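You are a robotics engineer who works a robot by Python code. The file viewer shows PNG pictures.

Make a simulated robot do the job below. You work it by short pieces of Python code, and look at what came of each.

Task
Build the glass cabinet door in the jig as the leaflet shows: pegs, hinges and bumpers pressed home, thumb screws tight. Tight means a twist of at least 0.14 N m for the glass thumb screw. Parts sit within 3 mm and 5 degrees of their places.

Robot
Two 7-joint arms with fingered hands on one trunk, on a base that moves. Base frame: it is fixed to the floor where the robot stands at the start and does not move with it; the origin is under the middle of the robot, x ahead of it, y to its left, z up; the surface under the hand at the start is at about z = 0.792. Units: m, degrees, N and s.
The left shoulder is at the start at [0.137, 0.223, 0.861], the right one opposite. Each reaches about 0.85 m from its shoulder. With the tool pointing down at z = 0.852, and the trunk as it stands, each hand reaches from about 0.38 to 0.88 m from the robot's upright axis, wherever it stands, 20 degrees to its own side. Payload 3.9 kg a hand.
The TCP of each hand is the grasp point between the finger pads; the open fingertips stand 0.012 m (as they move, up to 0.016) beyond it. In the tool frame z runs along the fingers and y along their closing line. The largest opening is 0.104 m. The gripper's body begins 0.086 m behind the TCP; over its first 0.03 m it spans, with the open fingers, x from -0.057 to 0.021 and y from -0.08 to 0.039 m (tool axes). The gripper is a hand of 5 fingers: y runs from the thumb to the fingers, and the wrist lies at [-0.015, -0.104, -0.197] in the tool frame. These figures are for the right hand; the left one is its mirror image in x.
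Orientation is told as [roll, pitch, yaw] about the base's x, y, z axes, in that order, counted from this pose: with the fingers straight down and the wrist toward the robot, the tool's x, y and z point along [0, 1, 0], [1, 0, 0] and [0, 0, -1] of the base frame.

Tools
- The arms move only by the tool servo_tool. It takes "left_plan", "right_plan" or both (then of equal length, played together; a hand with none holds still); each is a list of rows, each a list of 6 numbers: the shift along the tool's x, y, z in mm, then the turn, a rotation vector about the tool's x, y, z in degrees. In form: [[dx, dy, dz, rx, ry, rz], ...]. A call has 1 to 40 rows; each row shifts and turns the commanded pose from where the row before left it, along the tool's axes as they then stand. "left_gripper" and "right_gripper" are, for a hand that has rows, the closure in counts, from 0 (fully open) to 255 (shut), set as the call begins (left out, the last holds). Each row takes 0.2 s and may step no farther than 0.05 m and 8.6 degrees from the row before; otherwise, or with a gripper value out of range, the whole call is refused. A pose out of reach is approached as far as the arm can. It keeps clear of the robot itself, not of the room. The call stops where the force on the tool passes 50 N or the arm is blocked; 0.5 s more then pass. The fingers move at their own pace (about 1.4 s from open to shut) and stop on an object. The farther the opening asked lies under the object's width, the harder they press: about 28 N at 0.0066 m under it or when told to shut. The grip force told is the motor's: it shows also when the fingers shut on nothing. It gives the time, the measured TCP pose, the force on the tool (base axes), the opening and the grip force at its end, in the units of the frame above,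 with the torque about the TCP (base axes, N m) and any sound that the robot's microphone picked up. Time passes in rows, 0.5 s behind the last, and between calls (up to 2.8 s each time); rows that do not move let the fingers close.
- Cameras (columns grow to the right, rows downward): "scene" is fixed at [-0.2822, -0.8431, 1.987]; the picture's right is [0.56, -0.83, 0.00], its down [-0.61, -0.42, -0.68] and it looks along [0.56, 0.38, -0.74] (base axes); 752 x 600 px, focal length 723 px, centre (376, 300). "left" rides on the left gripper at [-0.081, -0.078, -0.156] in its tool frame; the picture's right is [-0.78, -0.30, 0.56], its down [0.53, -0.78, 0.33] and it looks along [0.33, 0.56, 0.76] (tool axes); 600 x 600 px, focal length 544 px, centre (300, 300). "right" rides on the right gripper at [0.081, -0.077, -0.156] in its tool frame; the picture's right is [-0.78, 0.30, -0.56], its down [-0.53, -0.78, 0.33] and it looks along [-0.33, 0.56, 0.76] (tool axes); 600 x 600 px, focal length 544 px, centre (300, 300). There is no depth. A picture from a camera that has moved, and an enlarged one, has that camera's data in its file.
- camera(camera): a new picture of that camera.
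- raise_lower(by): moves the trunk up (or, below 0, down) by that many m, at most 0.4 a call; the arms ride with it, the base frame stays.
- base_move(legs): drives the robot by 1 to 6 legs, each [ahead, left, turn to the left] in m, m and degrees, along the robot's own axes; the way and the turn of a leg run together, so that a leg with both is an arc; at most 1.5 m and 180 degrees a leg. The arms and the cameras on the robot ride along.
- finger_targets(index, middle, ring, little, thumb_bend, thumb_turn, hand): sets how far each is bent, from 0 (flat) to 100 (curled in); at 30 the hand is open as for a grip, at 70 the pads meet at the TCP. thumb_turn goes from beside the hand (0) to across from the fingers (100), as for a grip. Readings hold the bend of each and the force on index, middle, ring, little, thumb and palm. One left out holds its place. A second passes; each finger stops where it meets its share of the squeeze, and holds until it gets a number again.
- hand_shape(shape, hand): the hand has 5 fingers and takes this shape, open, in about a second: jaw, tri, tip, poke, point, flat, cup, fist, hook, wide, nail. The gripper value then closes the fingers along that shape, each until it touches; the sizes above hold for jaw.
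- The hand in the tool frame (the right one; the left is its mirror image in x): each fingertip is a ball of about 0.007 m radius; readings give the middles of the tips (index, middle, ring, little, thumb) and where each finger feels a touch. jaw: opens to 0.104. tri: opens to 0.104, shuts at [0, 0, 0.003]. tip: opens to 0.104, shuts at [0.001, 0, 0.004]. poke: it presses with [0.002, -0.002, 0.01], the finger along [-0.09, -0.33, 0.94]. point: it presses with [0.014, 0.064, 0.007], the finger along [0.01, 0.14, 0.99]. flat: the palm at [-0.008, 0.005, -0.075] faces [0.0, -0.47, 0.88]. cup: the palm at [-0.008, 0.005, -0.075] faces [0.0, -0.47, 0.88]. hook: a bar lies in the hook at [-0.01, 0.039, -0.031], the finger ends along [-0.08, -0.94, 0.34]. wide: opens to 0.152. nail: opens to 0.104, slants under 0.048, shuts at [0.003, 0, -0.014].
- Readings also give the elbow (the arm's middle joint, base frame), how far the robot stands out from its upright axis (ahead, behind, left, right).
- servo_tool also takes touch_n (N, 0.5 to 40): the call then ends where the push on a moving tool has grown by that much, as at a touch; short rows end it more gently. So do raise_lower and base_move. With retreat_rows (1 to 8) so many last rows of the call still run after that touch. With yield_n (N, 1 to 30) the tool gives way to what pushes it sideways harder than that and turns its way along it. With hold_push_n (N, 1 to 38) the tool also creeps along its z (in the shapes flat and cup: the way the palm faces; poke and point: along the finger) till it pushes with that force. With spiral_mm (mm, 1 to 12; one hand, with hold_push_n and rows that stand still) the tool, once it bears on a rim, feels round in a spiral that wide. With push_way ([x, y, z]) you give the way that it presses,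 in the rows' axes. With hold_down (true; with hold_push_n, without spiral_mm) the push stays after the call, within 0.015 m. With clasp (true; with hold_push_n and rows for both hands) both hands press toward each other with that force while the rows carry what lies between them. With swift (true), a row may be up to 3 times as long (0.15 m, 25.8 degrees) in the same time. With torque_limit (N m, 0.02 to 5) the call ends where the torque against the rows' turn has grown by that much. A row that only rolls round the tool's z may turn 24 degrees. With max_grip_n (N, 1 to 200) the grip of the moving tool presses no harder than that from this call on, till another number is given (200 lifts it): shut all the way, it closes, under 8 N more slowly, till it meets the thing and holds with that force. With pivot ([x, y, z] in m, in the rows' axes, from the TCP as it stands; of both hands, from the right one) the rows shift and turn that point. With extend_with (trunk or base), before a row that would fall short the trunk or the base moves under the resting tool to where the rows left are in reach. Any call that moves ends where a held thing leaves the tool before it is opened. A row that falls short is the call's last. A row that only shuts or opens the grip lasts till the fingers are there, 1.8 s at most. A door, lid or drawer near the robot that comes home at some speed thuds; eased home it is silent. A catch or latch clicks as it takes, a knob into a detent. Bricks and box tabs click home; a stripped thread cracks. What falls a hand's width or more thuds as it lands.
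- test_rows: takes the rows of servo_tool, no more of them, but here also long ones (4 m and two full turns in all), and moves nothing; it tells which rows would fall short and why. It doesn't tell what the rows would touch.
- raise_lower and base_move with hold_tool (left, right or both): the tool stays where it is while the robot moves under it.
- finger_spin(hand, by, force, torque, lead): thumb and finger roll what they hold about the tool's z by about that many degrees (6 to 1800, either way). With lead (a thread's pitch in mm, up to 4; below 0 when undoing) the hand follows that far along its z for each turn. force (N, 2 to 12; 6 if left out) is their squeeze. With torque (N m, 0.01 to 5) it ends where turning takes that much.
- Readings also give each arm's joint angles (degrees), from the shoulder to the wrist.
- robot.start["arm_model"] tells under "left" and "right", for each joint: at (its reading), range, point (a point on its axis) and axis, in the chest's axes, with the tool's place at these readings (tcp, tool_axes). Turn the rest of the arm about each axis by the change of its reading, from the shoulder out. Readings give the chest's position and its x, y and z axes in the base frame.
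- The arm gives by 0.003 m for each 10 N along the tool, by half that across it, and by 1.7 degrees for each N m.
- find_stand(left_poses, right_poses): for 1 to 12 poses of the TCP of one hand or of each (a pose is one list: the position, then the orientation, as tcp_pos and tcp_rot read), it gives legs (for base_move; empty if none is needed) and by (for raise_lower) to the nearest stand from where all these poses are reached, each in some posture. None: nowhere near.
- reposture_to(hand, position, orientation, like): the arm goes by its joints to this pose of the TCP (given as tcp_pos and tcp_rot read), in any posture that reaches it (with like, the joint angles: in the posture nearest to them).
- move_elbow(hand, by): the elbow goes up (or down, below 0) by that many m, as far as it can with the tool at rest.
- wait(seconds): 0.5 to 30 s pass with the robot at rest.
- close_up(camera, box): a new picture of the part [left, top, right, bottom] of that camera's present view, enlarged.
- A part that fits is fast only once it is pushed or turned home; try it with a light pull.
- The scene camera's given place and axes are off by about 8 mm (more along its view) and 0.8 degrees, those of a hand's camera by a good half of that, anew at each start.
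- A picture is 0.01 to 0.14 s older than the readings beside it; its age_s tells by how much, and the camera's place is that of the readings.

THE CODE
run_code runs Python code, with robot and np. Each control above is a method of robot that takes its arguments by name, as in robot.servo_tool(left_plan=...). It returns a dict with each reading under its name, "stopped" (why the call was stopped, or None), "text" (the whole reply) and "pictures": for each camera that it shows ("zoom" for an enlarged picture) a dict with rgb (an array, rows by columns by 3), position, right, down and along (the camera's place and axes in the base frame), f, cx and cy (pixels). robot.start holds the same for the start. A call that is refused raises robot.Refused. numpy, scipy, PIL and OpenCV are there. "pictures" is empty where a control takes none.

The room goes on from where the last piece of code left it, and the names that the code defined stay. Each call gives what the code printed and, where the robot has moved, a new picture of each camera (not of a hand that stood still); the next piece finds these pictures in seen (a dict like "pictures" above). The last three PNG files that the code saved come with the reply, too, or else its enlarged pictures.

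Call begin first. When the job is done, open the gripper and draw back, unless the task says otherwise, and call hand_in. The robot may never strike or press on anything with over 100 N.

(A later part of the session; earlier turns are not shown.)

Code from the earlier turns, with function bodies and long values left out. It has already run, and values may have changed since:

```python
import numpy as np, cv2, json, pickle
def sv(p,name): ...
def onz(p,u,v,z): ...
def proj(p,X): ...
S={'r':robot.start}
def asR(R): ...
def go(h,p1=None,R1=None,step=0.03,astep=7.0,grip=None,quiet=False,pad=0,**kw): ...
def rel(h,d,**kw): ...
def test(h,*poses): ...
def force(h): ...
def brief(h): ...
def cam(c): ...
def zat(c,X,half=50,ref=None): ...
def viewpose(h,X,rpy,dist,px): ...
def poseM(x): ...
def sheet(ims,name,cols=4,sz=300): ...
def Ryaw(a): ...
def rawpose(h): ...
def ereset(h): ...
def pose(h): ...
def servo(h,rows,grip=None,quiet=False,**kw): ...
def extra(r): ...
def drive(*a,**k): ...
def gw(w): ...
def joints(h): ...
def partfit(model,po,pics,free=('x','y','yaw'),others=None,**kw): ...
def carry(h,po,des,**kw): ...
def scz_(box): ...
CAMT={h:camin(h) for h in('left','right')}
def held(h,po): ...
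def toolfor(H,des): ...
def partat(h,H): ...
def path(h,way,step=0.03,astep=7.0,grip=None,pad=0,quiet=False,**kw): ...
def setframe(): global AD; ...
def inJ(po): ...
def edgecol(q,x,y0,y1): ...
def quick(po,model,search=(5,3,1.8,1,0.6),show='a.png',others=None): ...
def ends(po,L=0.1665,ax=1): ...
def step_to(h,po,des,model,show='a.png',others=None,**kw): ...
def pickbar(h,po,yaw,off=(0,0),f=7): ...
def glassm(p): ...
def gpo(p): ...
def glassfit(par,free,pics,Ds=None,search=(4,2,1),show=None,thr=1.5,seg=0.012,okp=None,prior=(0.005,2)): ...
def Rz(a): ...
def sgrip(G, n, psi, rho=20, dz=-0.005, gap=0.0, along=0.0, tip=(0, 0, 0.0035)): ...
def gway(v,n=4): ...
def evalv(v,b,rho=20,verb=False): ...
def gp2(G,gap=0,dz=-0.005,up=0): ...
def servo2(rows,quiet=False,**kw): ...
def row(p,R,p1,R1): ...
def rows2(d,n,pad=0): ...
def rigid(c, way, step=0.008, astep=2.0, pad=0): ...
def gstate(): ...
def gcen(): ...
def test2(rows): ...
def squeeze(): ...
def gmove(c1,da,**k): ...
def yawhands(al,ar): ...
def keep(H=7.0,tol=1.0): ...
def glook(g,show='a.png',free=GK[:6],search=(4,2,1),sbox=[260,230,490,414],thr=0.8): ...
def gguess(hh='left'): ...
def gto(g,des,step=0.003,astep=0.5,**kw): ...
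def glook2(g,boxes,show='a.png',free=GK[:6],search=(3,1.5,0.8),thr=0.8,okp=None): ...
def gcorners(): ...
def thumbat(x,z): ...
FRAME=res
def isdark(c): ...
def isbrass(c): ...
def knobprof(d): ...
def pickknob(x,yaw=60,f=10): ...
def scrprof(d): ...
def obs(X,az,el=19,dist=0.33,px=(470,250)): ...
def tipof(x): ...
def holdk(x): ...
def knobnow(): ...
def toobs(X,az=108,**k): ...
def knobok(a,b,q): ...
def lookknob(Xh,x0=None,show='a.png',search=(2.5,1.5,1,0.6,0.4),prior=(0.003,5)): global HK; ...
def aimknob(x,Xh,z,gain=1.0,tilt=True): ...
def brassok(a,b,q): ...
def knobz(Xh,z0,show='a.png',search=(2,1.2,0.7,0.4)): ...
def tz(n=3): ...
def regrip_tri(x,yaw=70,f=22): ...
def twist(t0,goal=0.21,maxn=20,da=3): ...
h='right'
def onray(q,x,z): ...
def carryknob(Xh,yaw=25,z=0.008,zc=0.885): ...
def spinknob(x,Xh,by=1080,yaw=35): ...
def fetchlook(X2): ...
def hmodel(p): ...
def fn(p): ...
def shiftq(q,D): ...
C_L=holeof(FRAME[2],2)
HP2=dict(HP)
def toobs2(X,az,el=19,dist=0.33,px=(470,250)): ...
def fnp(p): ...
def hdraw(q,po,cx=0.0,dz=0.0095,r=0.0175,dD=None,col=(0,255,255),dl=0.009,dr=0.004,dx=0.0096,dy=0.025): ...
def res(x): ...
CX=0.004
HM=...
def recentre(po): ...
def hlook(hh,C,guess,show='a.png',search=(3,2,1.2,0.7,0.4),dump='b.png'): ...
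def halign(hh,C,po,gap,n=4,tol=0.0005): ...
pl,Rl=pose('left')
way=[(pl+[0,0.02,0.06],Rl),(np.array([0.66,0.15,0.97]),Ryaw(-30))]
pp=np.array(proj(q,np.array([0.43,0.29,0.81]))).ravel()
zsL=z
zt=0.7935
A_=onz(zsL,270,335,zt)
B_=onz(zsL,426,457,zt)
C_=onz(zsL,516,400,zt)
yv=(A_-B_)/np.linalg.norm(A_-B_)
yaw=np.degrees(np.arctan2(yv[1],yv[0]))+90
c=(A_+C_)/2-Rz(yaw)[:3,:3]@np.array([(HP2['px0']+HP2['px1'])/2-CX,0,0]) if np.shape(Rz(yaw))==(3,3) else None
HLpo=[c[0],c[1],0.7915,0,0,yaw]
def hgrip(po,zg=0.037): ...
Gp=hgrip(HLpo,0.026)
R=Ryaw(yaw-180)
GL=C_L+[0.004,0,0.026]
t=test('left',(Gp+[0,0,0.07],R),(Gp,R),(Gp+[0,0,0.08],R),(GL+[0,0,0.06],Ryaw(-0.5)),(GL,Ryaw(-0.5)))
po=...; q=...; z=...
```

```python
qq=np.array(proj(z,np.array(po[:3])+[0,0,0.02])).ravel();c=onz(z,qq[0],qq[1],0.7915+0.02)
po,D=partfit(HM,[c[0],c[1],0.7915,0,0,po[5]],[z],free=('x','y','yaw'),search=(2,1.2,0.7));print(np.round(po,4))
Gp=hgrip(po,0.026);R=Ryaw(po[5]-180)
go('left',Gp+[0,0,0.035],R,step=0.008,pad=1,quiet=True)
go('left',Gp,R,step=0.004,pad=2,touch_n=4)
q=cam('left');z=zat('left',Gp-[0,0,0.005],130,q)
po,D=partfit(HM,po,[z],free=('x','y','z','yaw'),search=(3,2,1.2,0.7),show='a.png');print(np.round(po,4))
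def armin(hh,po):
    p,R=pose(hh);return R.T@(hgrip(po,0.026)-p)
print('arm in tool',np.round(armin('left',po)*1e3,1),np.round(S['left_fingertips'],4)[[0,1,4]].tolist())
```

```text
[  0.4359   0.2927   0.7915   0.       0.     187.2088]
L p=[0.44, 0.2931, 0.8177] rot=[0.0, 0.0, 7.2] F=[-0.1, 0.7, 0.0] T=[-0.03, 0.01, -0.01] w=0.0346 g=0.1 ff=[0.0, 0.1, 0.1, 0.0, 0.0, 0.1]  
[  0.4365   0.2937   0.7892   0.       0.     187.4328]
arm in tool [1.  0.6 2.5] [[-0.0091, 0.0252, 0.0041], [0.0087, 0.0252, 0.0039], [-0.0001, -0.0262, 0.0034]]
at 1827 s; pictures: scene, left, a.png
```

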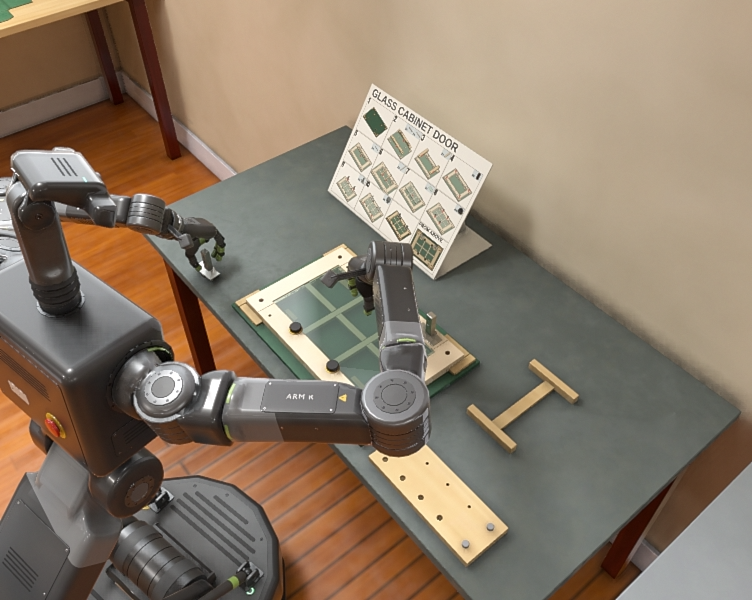

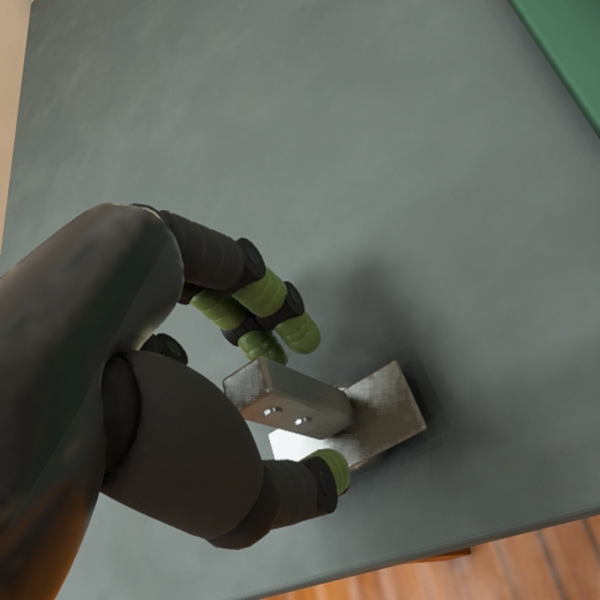

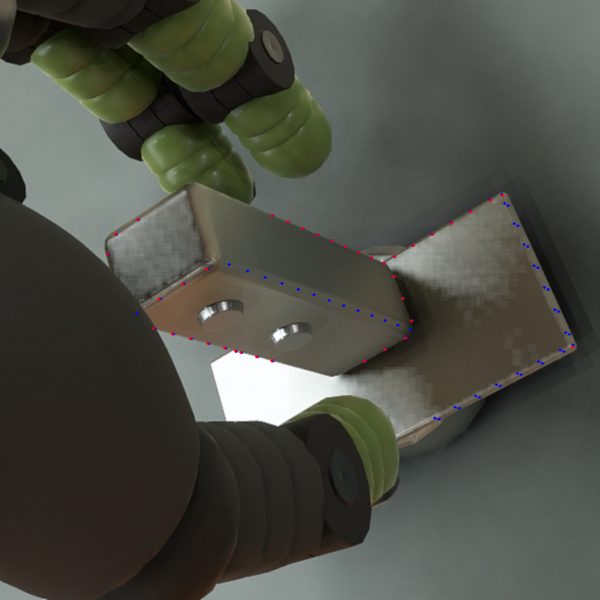

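```python
po=[0.4356,0.2927,0.7915,0,0,187.3]
r=servo('left',[[0]*6]*8,grip=255,max_grip_n=15);print(S['left_touch'])
HL=held('left',po)
rel('left',[0,0,0.01],step=0.002,quiet=True);rel('left',[0,0,0.06],step=0.008,pad=2)
def obsR(X,az,el=19,dist=0.33,px=(130,250)):
    best=None
    for pit in np.arange(-55,-5,1.0):
        R=asR([0,pit,90]);o,M=CAMT['right'];d=R@M@np.array([(px[0]-300)/544,(px[1]-300)/544,1]);d/=np.linalg.norm(d)
        e=np.degrees(np.arcsin(-d[2]))
        if best is None or abs(e-el)<best[0]: best=(abs(e-el),pit,np.degrees(np.arctan2(-d[1],-d[0])))
    rp=[0,best[1],90+az-best[2]];return viewpose('right',X,rp,dist,px),rp
for az in (-120,-135,-150):
    P,rp=obsR(C_L+[0,0,0.012],az,el=22);R=asR(rp);t=test(h,(P+[0,0,0.03],rp),(P,rp))
    print(az,np.round(P,3),np.round(rp),'cam',np.round(P+R@CAMT['right'][0],3),'wrist',np.round(P+R@[-0.015,-0.104,-0.197],3),'little',np.round(P+R@[-0.058,0,-0.06],3),t['text'][:30])
```

```text
L p=[0.4399, 0.293, 0.8178] rot=[0.0, 0.0, 7.3] F=[0.4, -0.2, -0.4] T=[0.01, 0.0, 0.01] w=0.0102 g=14.9 ff=[6.9, 6.6, 0.0, 0.0, 13.5, 0.1]  
[[-0.009, 0.0055, 0.004], [0.0079, 0.0068, 0.0033], None, None, [0.0005, -0.0066, 0.0038]]
L p=[0.4404, 0.2932, 0.887] rot=[-0.1, -0.0, 7.3] F=[0.7, -0.9, -0.4] T=[-0.03, -0.02, -0.01] w=0.0097 g=15.0 ff=[7.2, 6.1, 0.0, 0.0, 13.3, 0.1]  
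test 6 every row is in reach
right fingertips at the last pose, as now bent (base frame): [[0.628, -0.278, 0.888], [0.641, -0.291, 0.888], [0.609, -0.347, 0.915], [0.614, -0.359, 0.92], [0.604, -0.317, 0.856]]
-120 [ 0.678 -0.12   0.875] [  0. -37.  62.] cam [ 0.54  -0.215  0.948] wrist [ 0.597 -0.305  0.97 ] little [ 0.712 -0.179  0.923] every row is in reach
right fi
test 7 every row is in reach
right fingertips at the last pose, as now bent (base frame): [[0.595, -0.261, 0.888], [0.604, -0.276, 0.888], [0.559, -0.322, 0.915], [0.561, -0.335, 0.92], [0.562, -0.291, 0.856]]
-135 [ 0.635 -0.11   0.875] [  0. -37.  47.] cam [ 0.477 -0.167  0.948] wrist [ 0.508 -0.268  0.97 ] little [ 0.653 -0.176  0.923] every row is in reach
right fi
test 8 every row is in reach
right fingertips at the last pose, as now bent (base frame): [[0.568, -0.235, 0.888], [0.573, -0.252, 0.888], [0.517, -0.285, 0.915], [0.515, -0.298, 0.92], [0.527, -0.256, 0.856]]
-150 [ 0.596 -0.09   0.875] [  0. -37.  32.] cam [ 0.428 -0.104  0.948] wrist [ 0.433 -0.209  0.97 ] little [ 0.596 -0.158  0.923] every row is in reach
right fi
at 1834 s; pictures: scene, left
```

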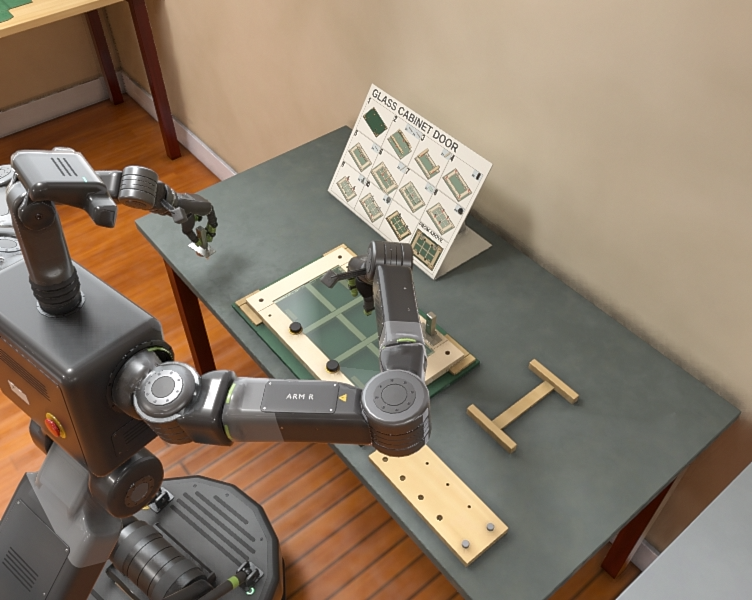

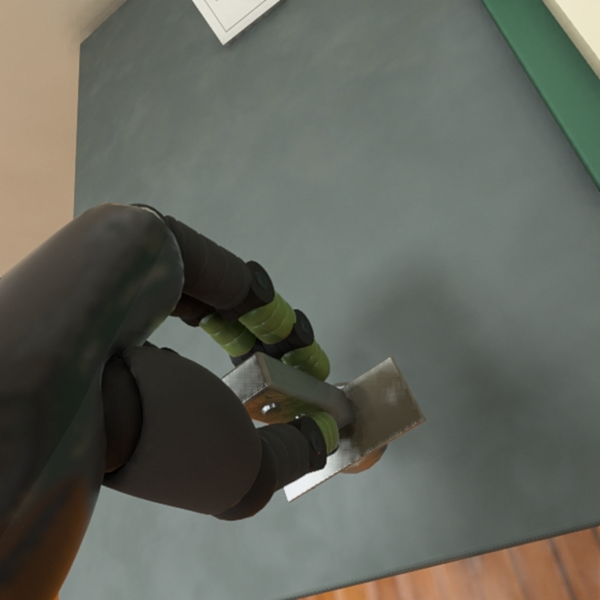

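```python
P,rp=obsR(C_L+[0,0,0.012],-140,el=22)
path(h,[(P+[0,0,0.04],rp),(P,rp)],grip=gw(0.012),pad=1);joints(h)
des=list(C_L+[0,0,0.0105+0.012])+[0,0,FRAME[2][0][5]]
Pt,Rt=toolfor(HL,des)
path('left',[(np.array([0.56,0.2,0.895]),Rt),(np.r_[Pt[:2],0.89],Rt),(Pt,Rt)],step=0.02,pad=2);joints('left')
po=hlook('left',C_L,partat('left',HL),search=(5,3,2,1.2,0.7,0.4),show=None)
```

```text
R p=[0.6211, -0.1038, 0.8755] rot=[0.2, -37.1, 41.8] F=[-0.6, 0.0, -0.3] T=[-0.01, 0.04, 0.0] w=0.0098 g=0.0 ff=[0.0, 0.0, 0.1, 0.1, 0.1, 0.0]  
right [57.7, 68.3, -70.3, 115.4, 6.5, -17.5, 67.9] elbow [ 0.308 -0.494  1.023]
L p=[0.6974, 0.0488, 0.8603] rot=[0.2, 0.1, -0.4] F=[-0.8, -0.0, -1.6] T=[-0.01, 0.01, 0.02] w=0.0089 g=15.1 ff=[7.0, 6.5, 0.1, 0.0, 13.2, 0.1]  
left [82.3, -0.5, -73.1, 57.5, 43.5, -69.5, 45.4] elbow [0.356 0.253 1.033]
cup bottom - hole [ 1.16 -0.25 12.18] tilt [ 0.5 -0.1] yaw -0.7
at 1841 s; pictures: scene, right, left, b.png
```

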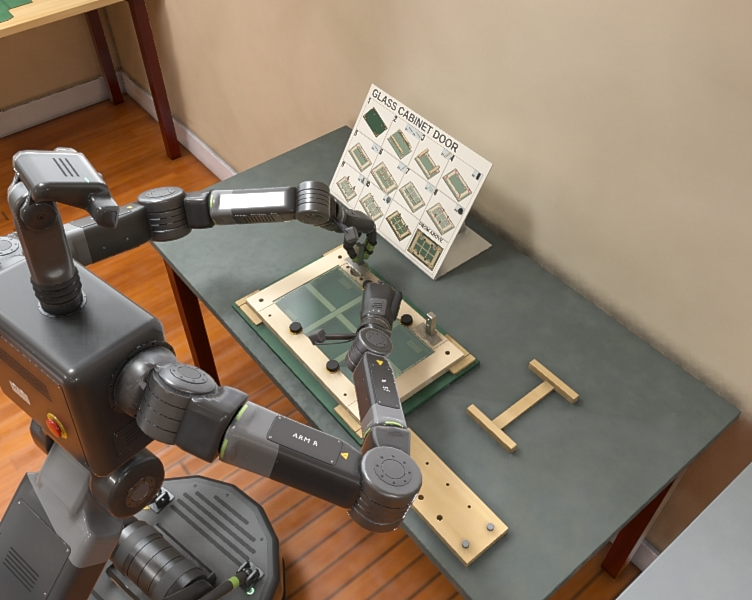

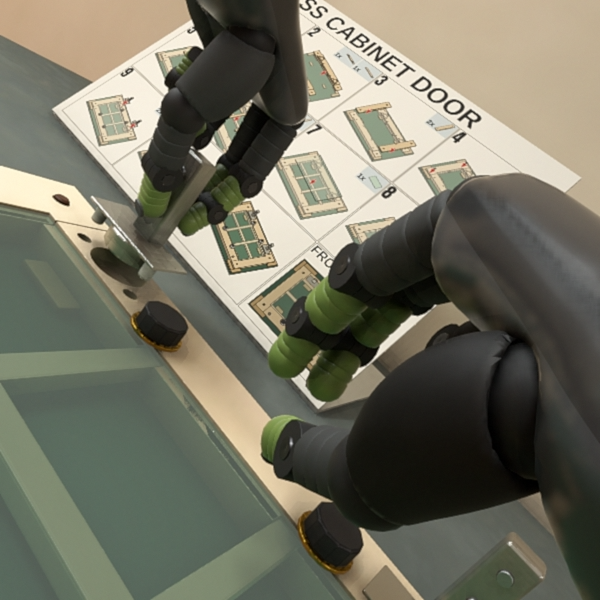

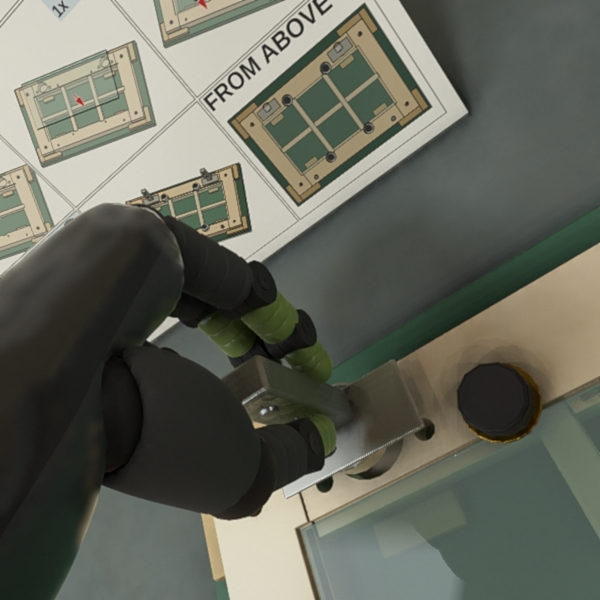

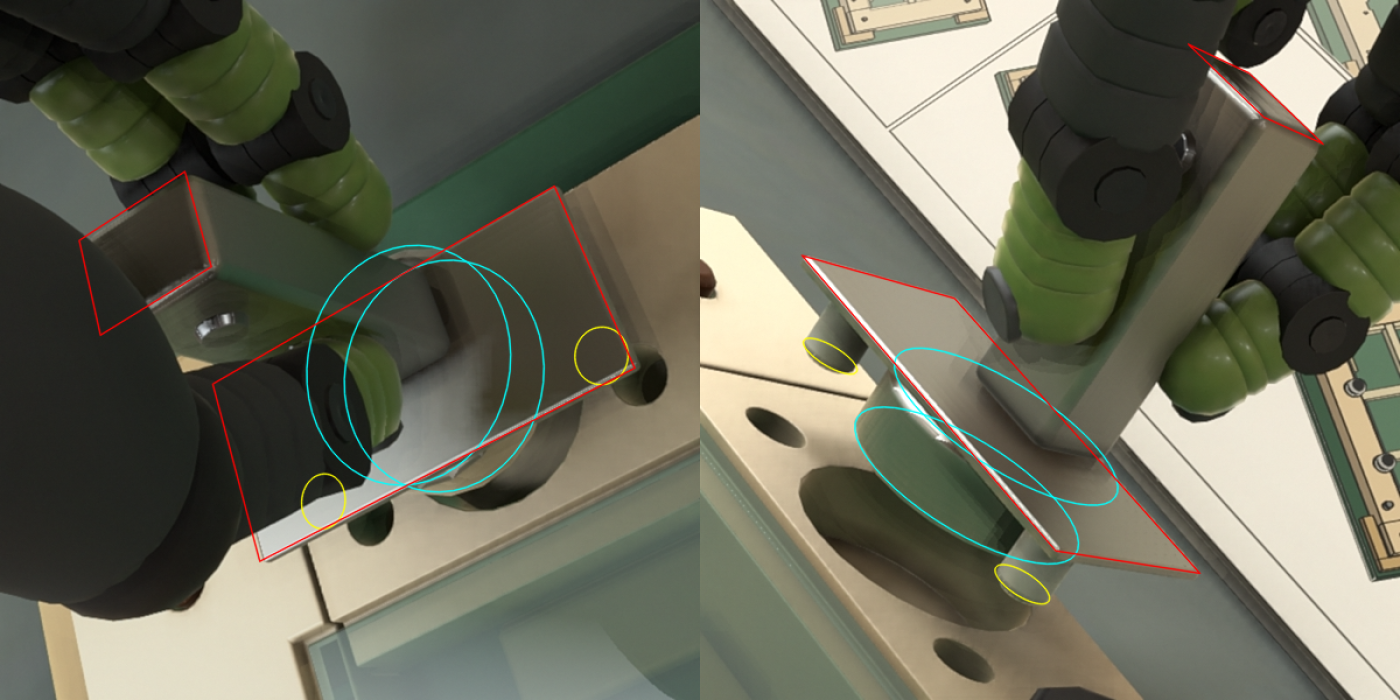

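```python
po=halign('left',C_L,po,0.0025)
```

```text
cup bottom - hole [-0.34  1.16  2.89] tilt [ 1. -1.] yaw -1.0
cup bottom - hole [0.11 0.67 2.14] tilt [ 0.5 -0.7] yaw -0.7
cup bottom - hole [-1.48  0.25  2.33] tilt [ 0.2 -0.7] yaw -0.2
cup bottom - hole [-0.34 -0.63  3.17] tilt [-0.4 -0.5] yaw 1.9
L p=[0.6962, 0.0472, 0.8507] rot=[1.3, -1.0, 0.7] F=[0.5, 0.2, -1.1] T=[-0.02, 0.0, 0.0] w=0.0094 g=15.3 ff=[7.1, 6.0, 0.0, 0.0, 13.1, 0.1]
at 1845 s; pictures: scene, left, b.png
```

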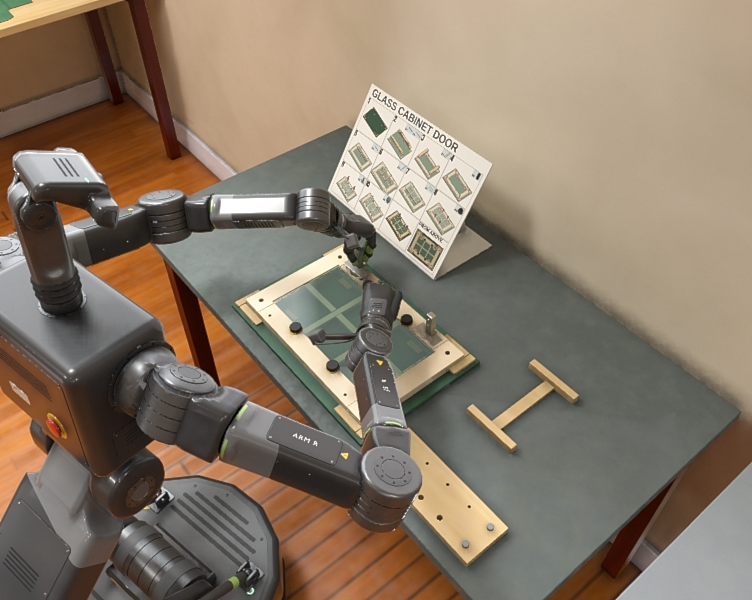

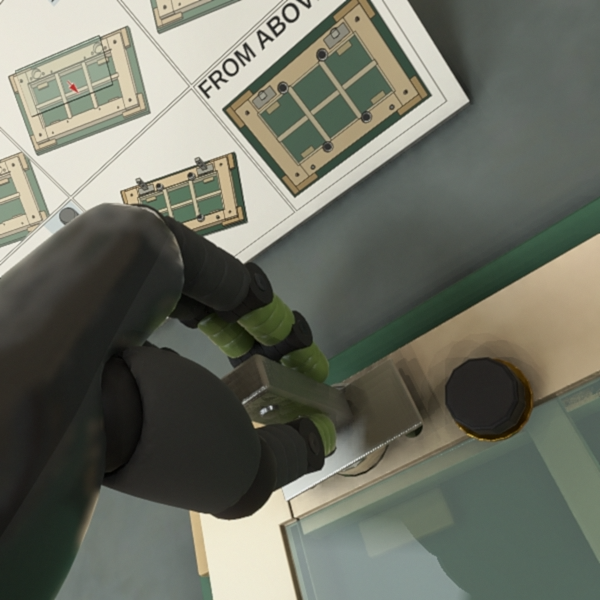

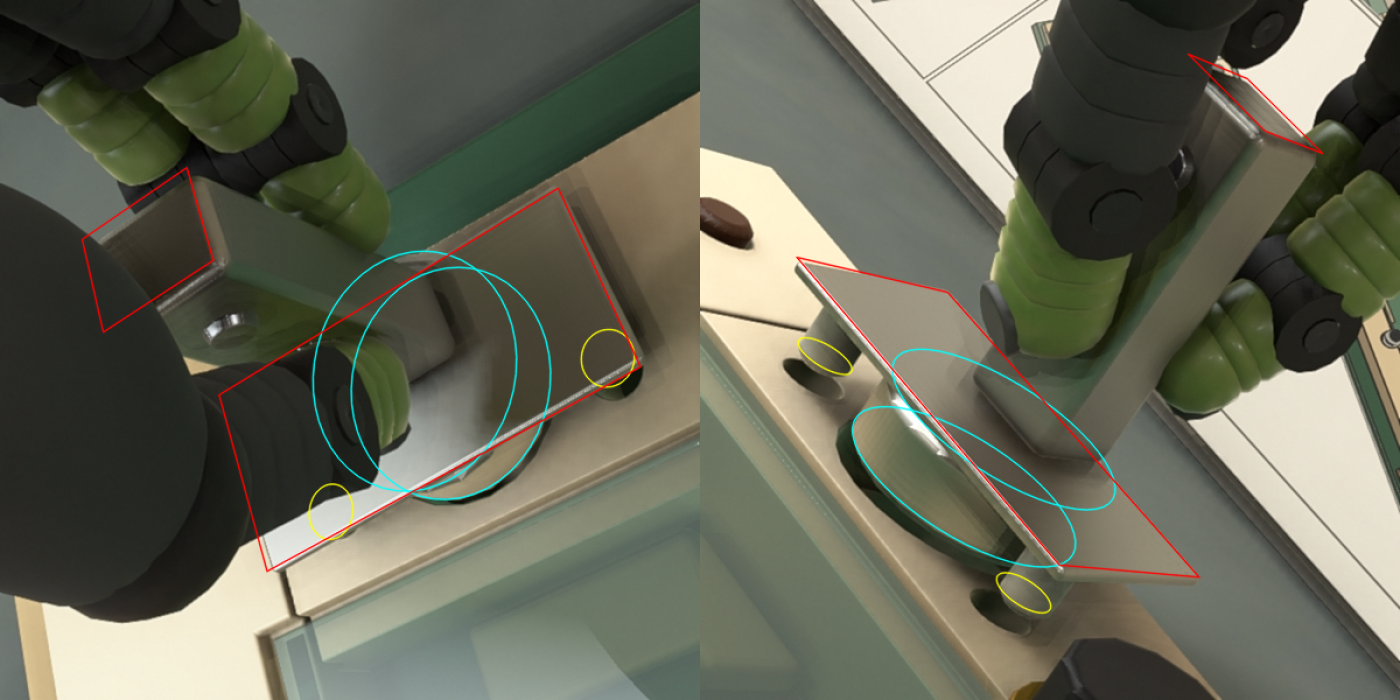

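```python
g=list(C_L+[0.0002,-0.0003,0.0105+0.003])+[0,0,FRAME[2][0][5]]
po=hlook('left',C_L,g,search=(2,1.2,0.7,0.4),show=None)
```

```text
cup bottom - hole [-0.8  -0.89  3.72] tilt [ 0.  -1.3] yaw 1.5
at 1845 s; pictures: b.png
```

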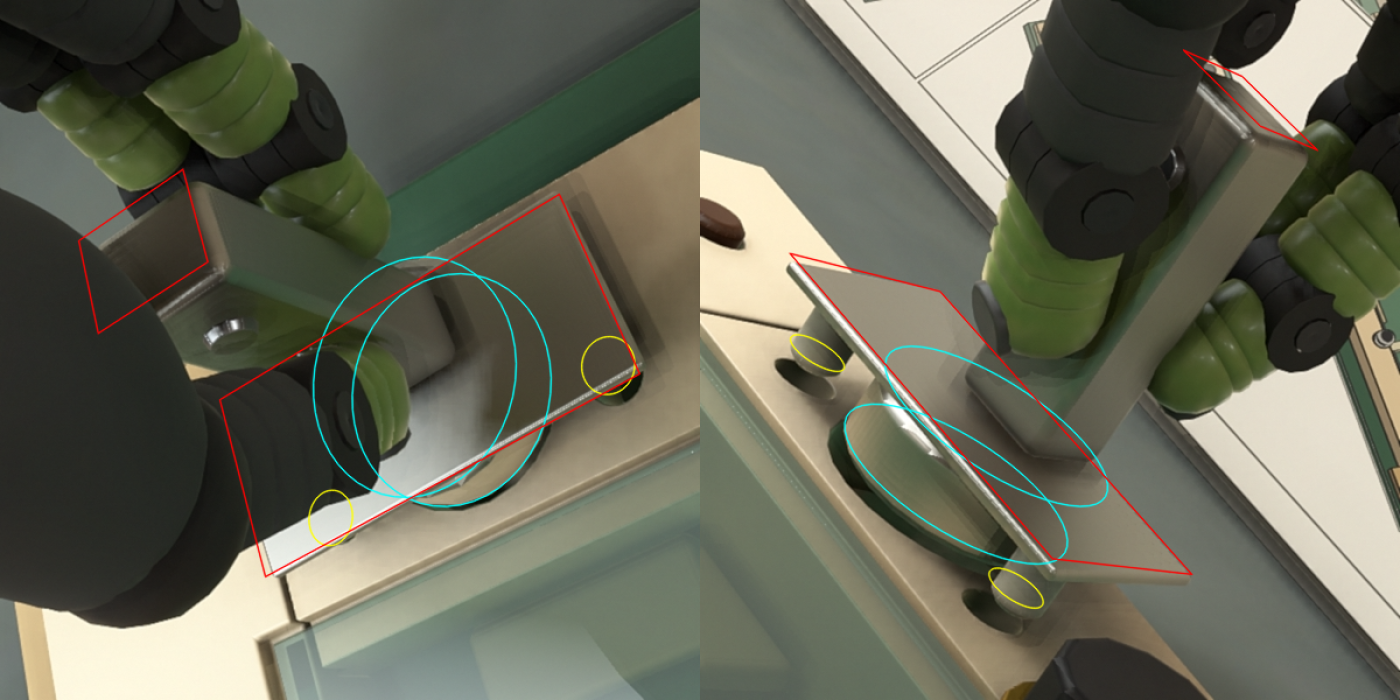

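```python
g=list(C_L+[0.0002,-0.0009,0.0105+0.0018])+[0,0,FRAME[2][0][5]+0.5]
po=hlook('left',C_L,g,search=(2,1.2,0.7,0.4),show='a.png')
```

```text
cup bottom - hole [-0.33 -0.62  3.14] tilt [-0.4 -0.5] yaw 1.9
at 1845 s; pictures: a.png, b.png
```

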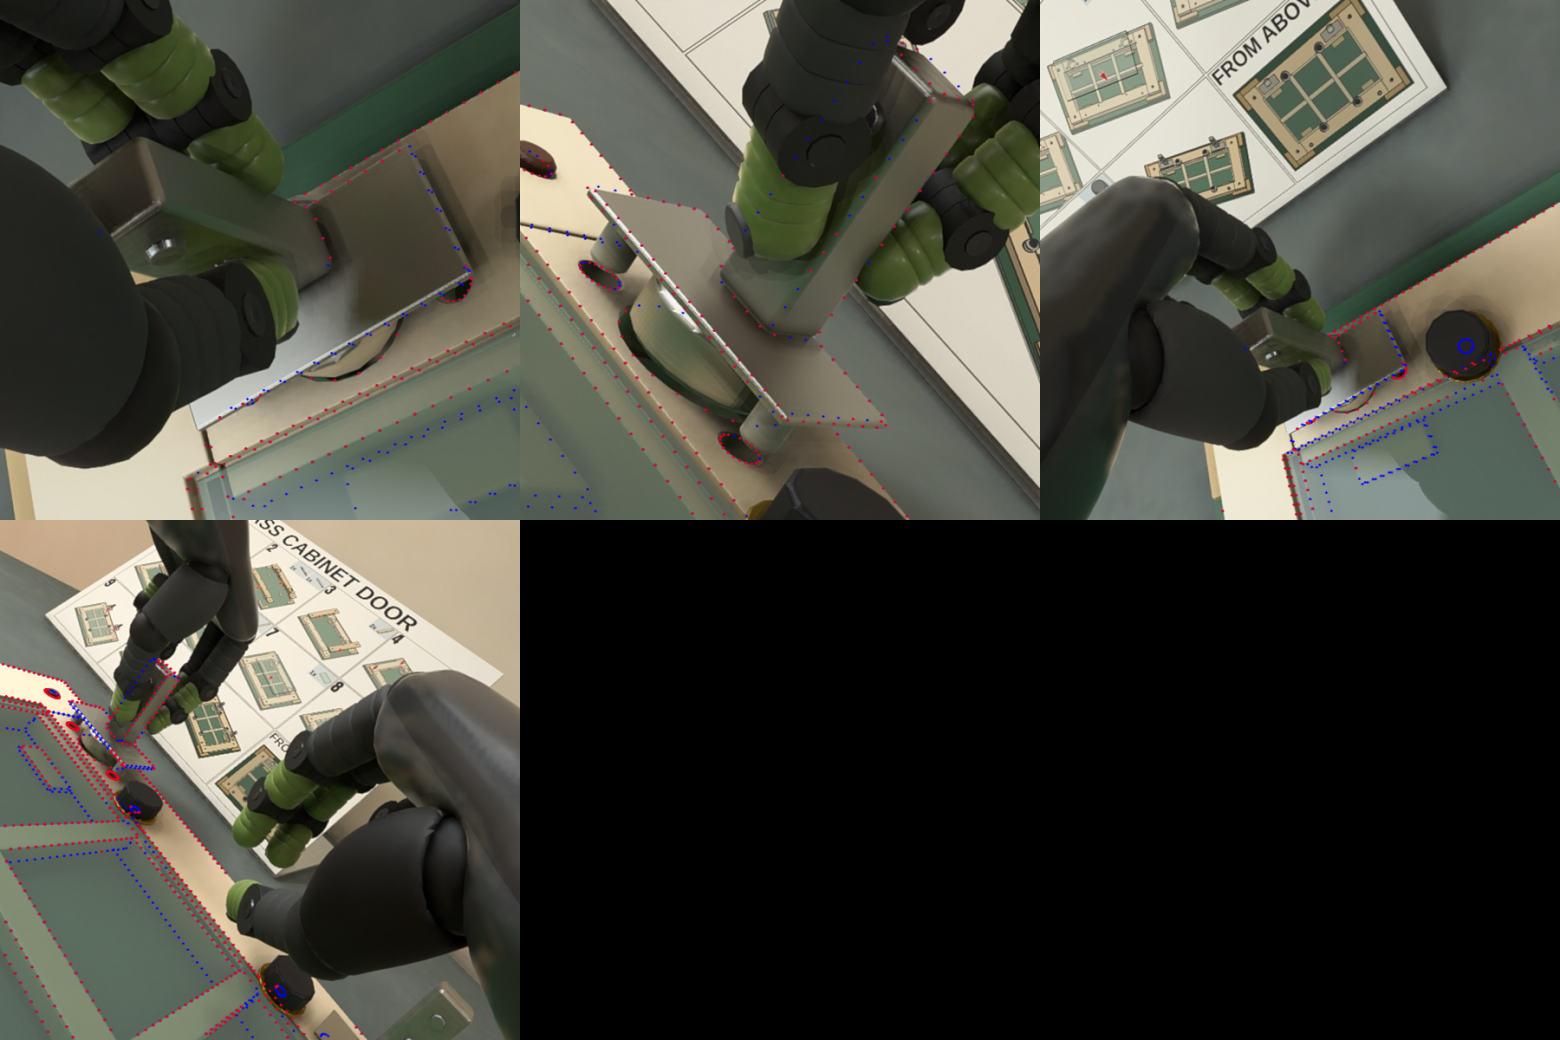

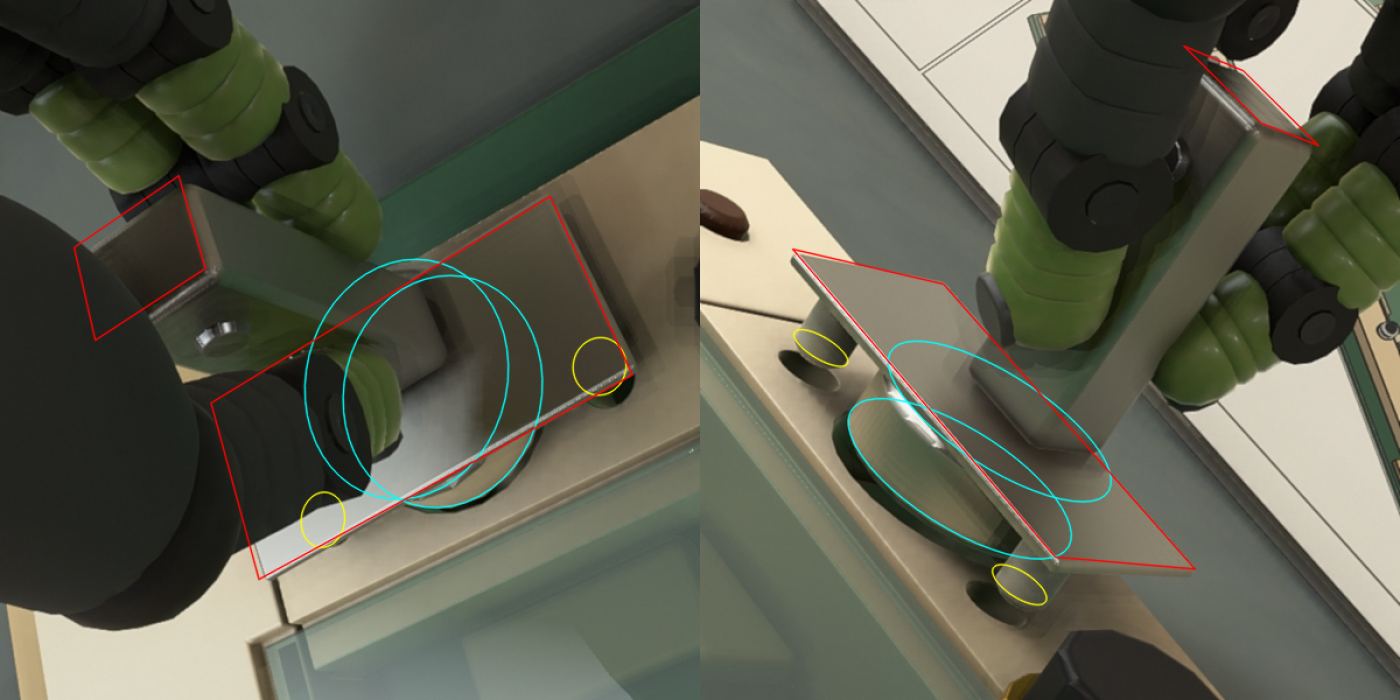

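```python
tg=list(np.array(po)+np.array([0.0003,0.0005,-0.001,0,0,-1.2]))
carry('left',po,tg,step=0.002,astep=1.5,pad=2,quiet=True)
po=hlook('left',C_L,tg,search=(2,1.2,0.7,0.4),show=None,dump='a.png')
HL=held('left',po);p0=pose('left')[0]
t,R=poseM(po);b=t+R@[0,0,-0.0105]-C_L
if np.hypot(*b[:2])<0.001:
    r=rel('left',[-b[0]*0.7,-b[1]*0.7,-b[2]-0.0105],step=0.0007,touch_n=4);print(pose('left')[0]-p0,extra(r))
    g=partat('left',HL);g[0],g[1]=C_L[0],C_L[1]
    po=hlook('left',C_L,g,show=None)
```

```text
cup bottom - hole [ 0.53 -0.07  2.36] tilt [-0.7 -0.4] yaw 0.5
L p=[0.6963, 0.0475, 0.8369] rot=[1.3, -0.9, -0.6] F=[0.5, 0.5, 0.6] T=[-0.04, 0.02, 0.02] w=0.0089 g=15.2 ff=[7.2, 6.8, 0.0, 0.0, 13.5, 0.1]  
[-0.00024033  0.0000921  -0.01275537] 
cup bottom - hole [-0.2   0.31 -9.08] tilt [-1.1  0.9] yaw 0.6
at 1850 s; pictures: scene, left, a.png, b.png
```

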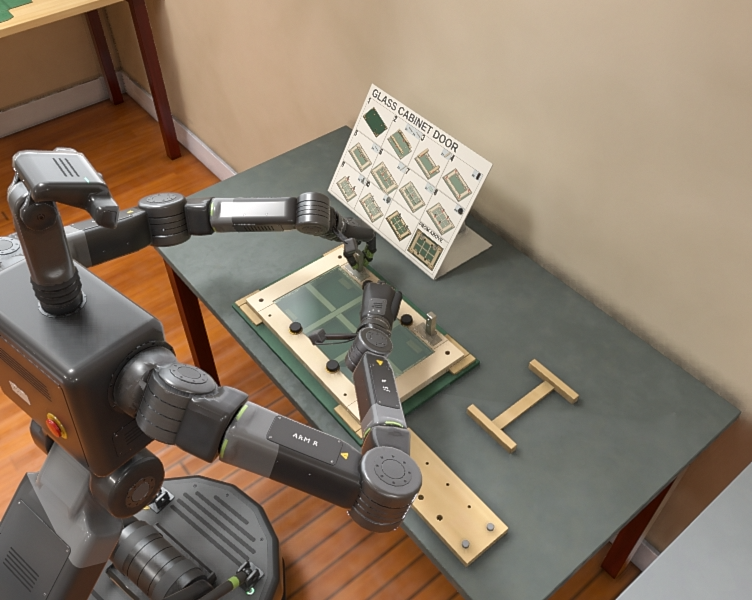

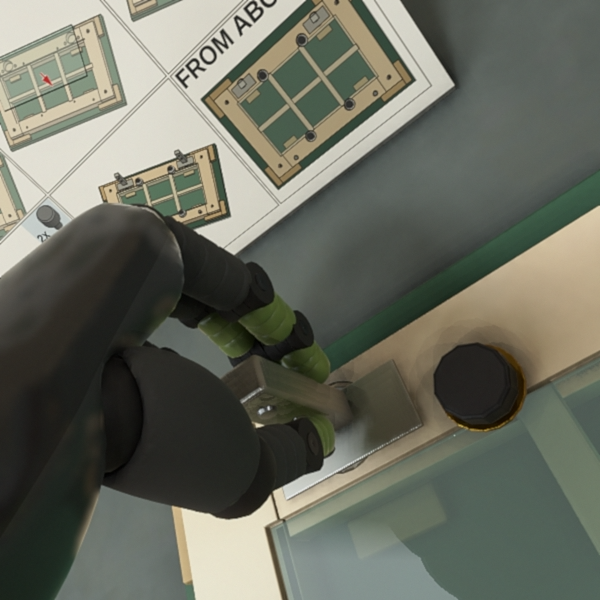

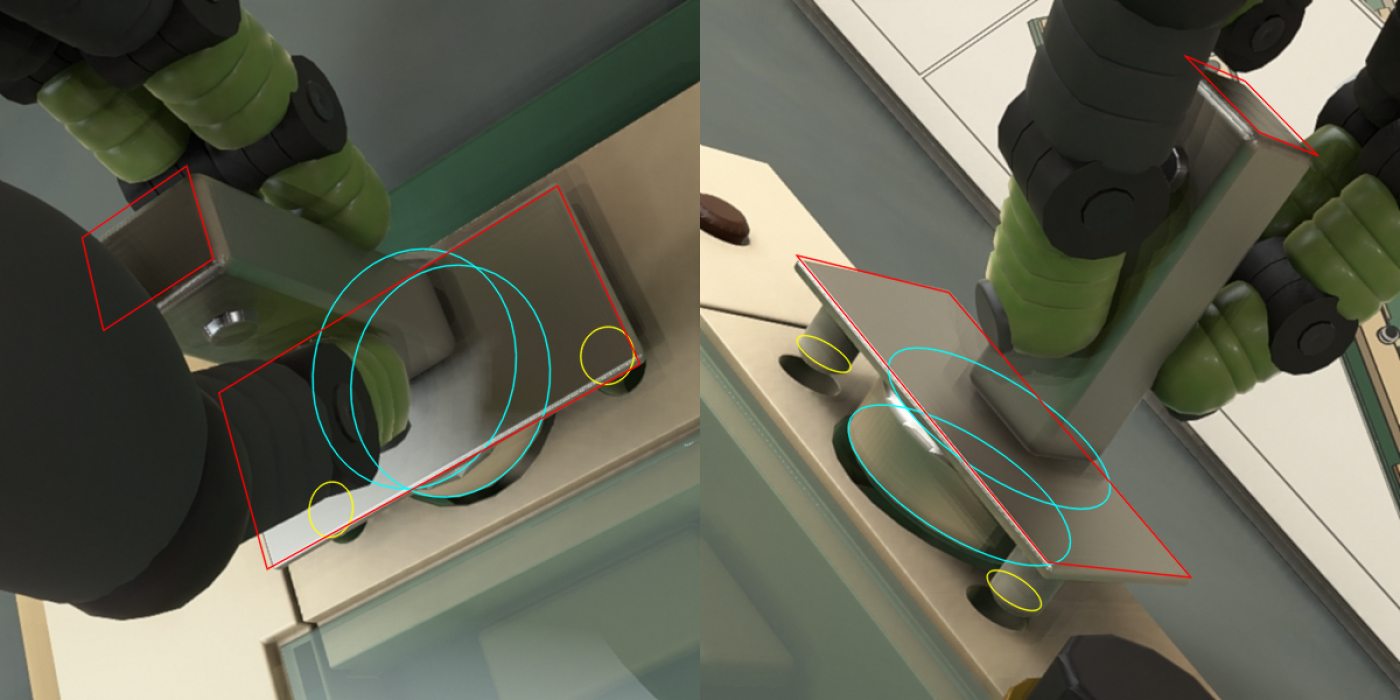

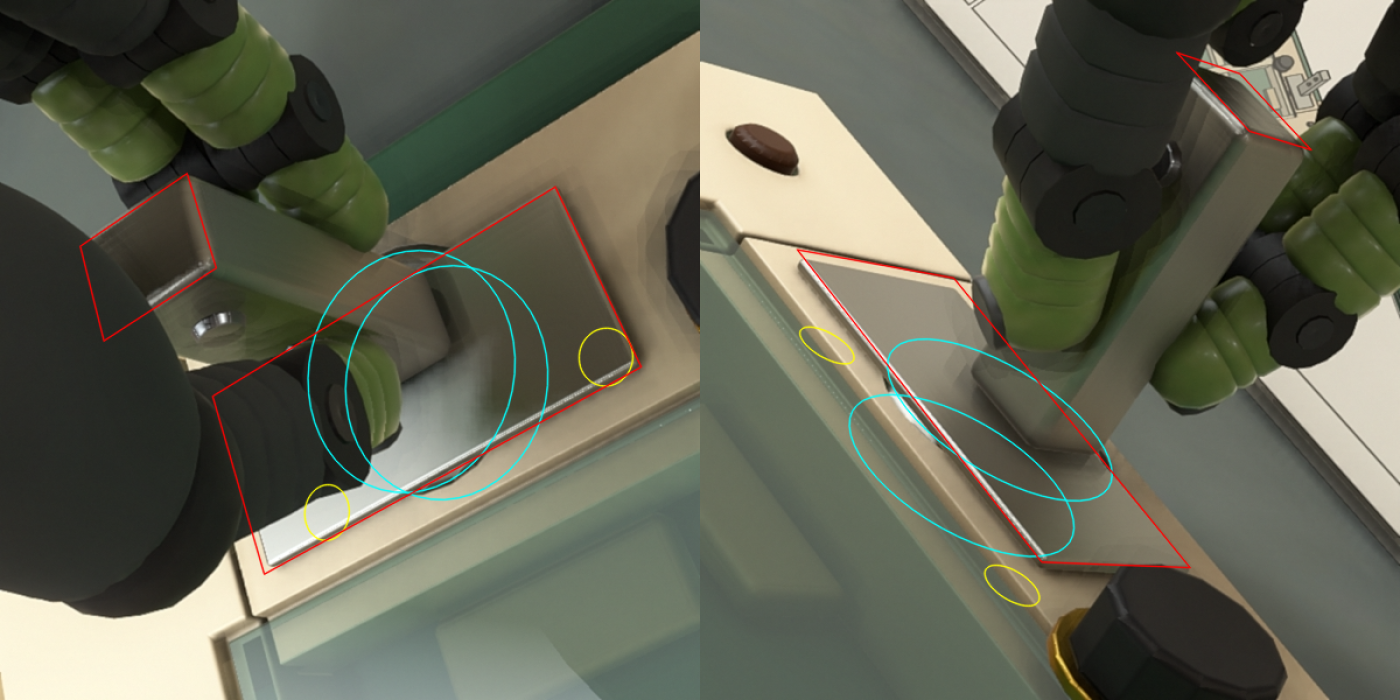

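```python
hh='left'
servo(hh,[[0]*6]*4,grip=255,max_grip_n=28)
ref=rawpose(hh)[0][2];snapped=False
for i in range(16):
    r=rel(hh,[0,0,-0.0012],step=0.0012,pad=1,quiet=True);F=force(hh)
    print(round((rawpose(hh)[0][2]-ref)*1e3,1),np.round(F,1),S['left_grip_force'],extra(r))
    snapped=snapped or 'snap' in r['text']
    if (snapped and F[2]>11) or F[2]>20 or r['stopped']: break
if snapped:
    for i in range(18):
        r=rel(hh,[0,0,0.001],step=0.001,pad=2,quiet=True);F=force(hh)
        print(round((rawpose(hh)[0][2]-ref)*1e3,1),np.round(F,1),extra(r))
        if F[2]<-2.8: break
sheet([zat('left',C_L+[0,0,0.008],110),zat('right',C_L+[0,0,0.008],65)],'b.png',2,650)
```

```text
L p=[0.6934, 0.0492, 0.8358] rot=[1.4, -0.7, -0.4] F=[-11.7, 4.3, 3.9] T=[0.03, 0.02, -0.09] w=0.0053 g=27.6 ff=[28.3, 36.0, 0.0, 0.1, 21.0, 0.0]  heard: snap
1.7 [-15.8   6.3   6.9] 27.6 
1.7 [-13.2   5.9   6.7] 27.8 
2.3 [-13.7   4.9   9.4] 27.6 
2.2 [-13.8   5.6  10.4] 27.5 
2.1 [-15.3   7.3  12.2] 27.9 
2.1 [-14.9   6.6  13.2] 27.9 
1.9 [-14.9   6.6  15.4] 27.8 
1.9 [-15.6   7.3  16.3] 27.9 
1.6 [-15.5   6.7  18.8] 28.0 
1.5 [-18.3   8.9  21. ] 28.0
at 1856 s; pictures: scene, right, left, b.png
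```

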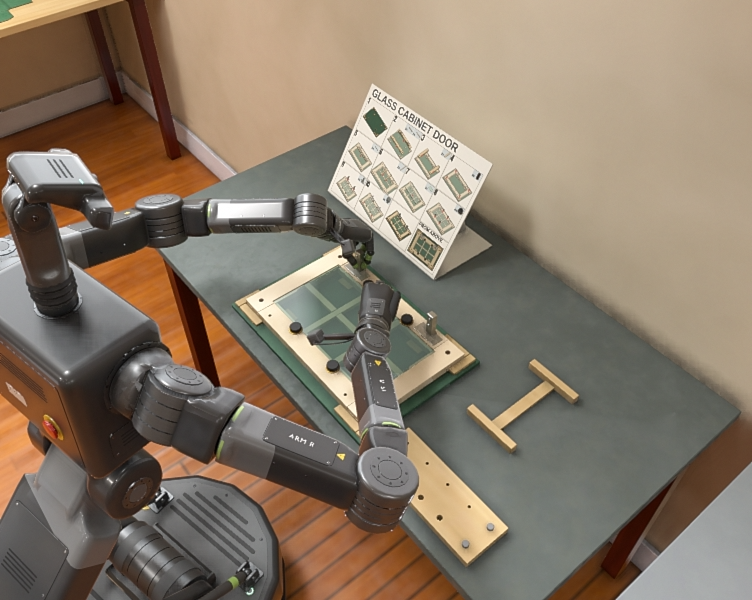

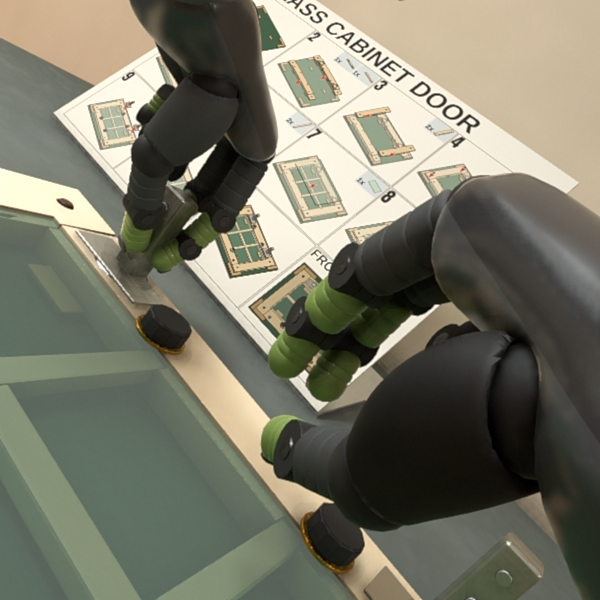

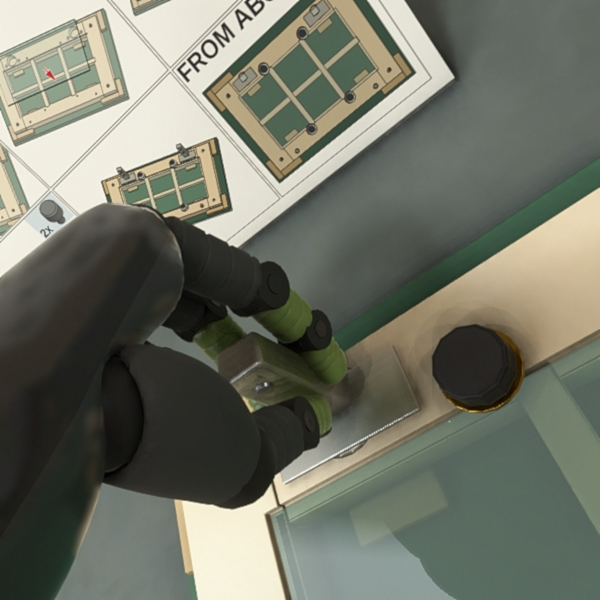

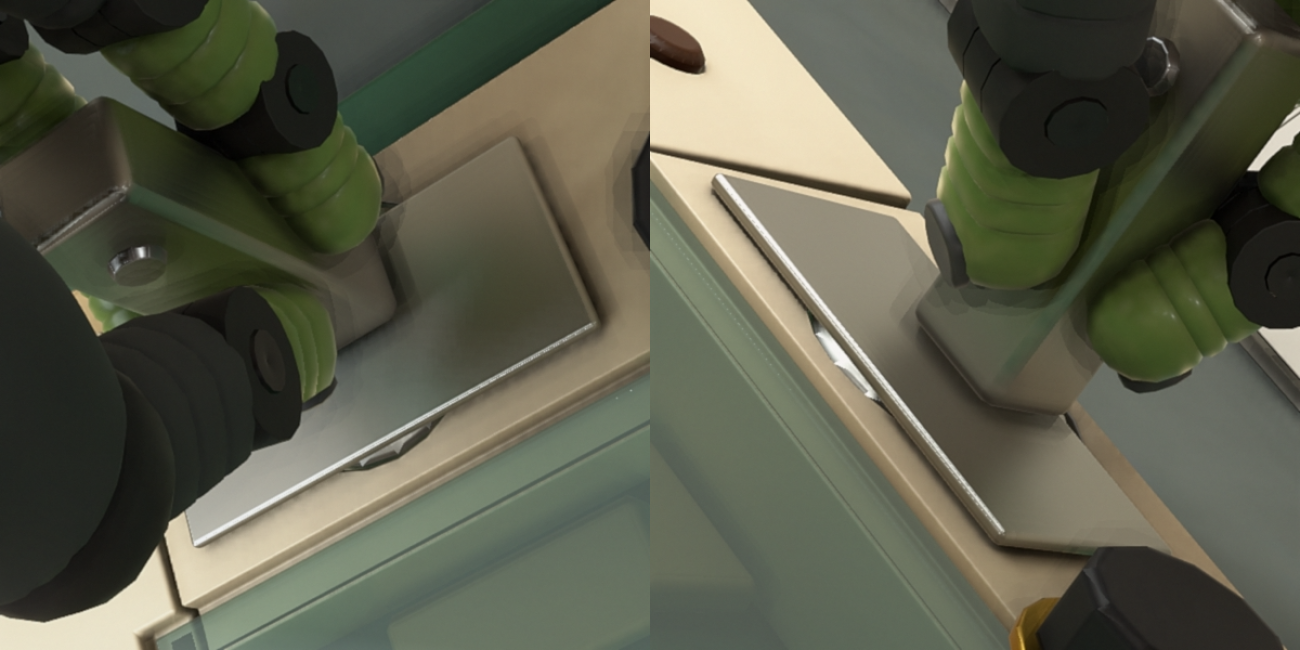

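```python
r=rel(hh,[-0.002,0.001,0.010],step=0.002,pad=1)
r=servo(hh,[[0]*6]*7,grip=gw(0.036));ereset(hh)
g=list(C_L)+[0,0,FRAME[2][0][5]]
po=hlook('left',C_L,g,search=(3,2,1.2,0.7,0.4),show=None)
print('arm in tool',np.round(armin('left',po)*1e3,1))
```

```text
L p=[0.6916, 0.0508, 0.8373] rot=[1.6, -0.9, -0.9] F=[-11.5, 3.4, 6.1] T=[0.01, 0.01, -0.15] w=0.0031 g=28.1 ff=[29.2, 34.1, 0.0, 0.1, 22.6, 0.0]  
L p=[0.6844, 0.0499, 0.8399] rot=[1.8, -0.4, -0.9] F=[-25.1, 2.3, 8.7] T=[0.11, 0.08, 0.03] w=0.0343 g=0.0 ff=[42.5, 43.4, 0.1, 0.1, 0.0, 0.0]  
cup bottom - hole [-2.85 -2.08 -7.78] tilt [ 0.2 -1.2] yaw 0.8
arm in tool [-2.3 10.4 -0.7]
at 1861 s; pictures: scene, left, b.png
```

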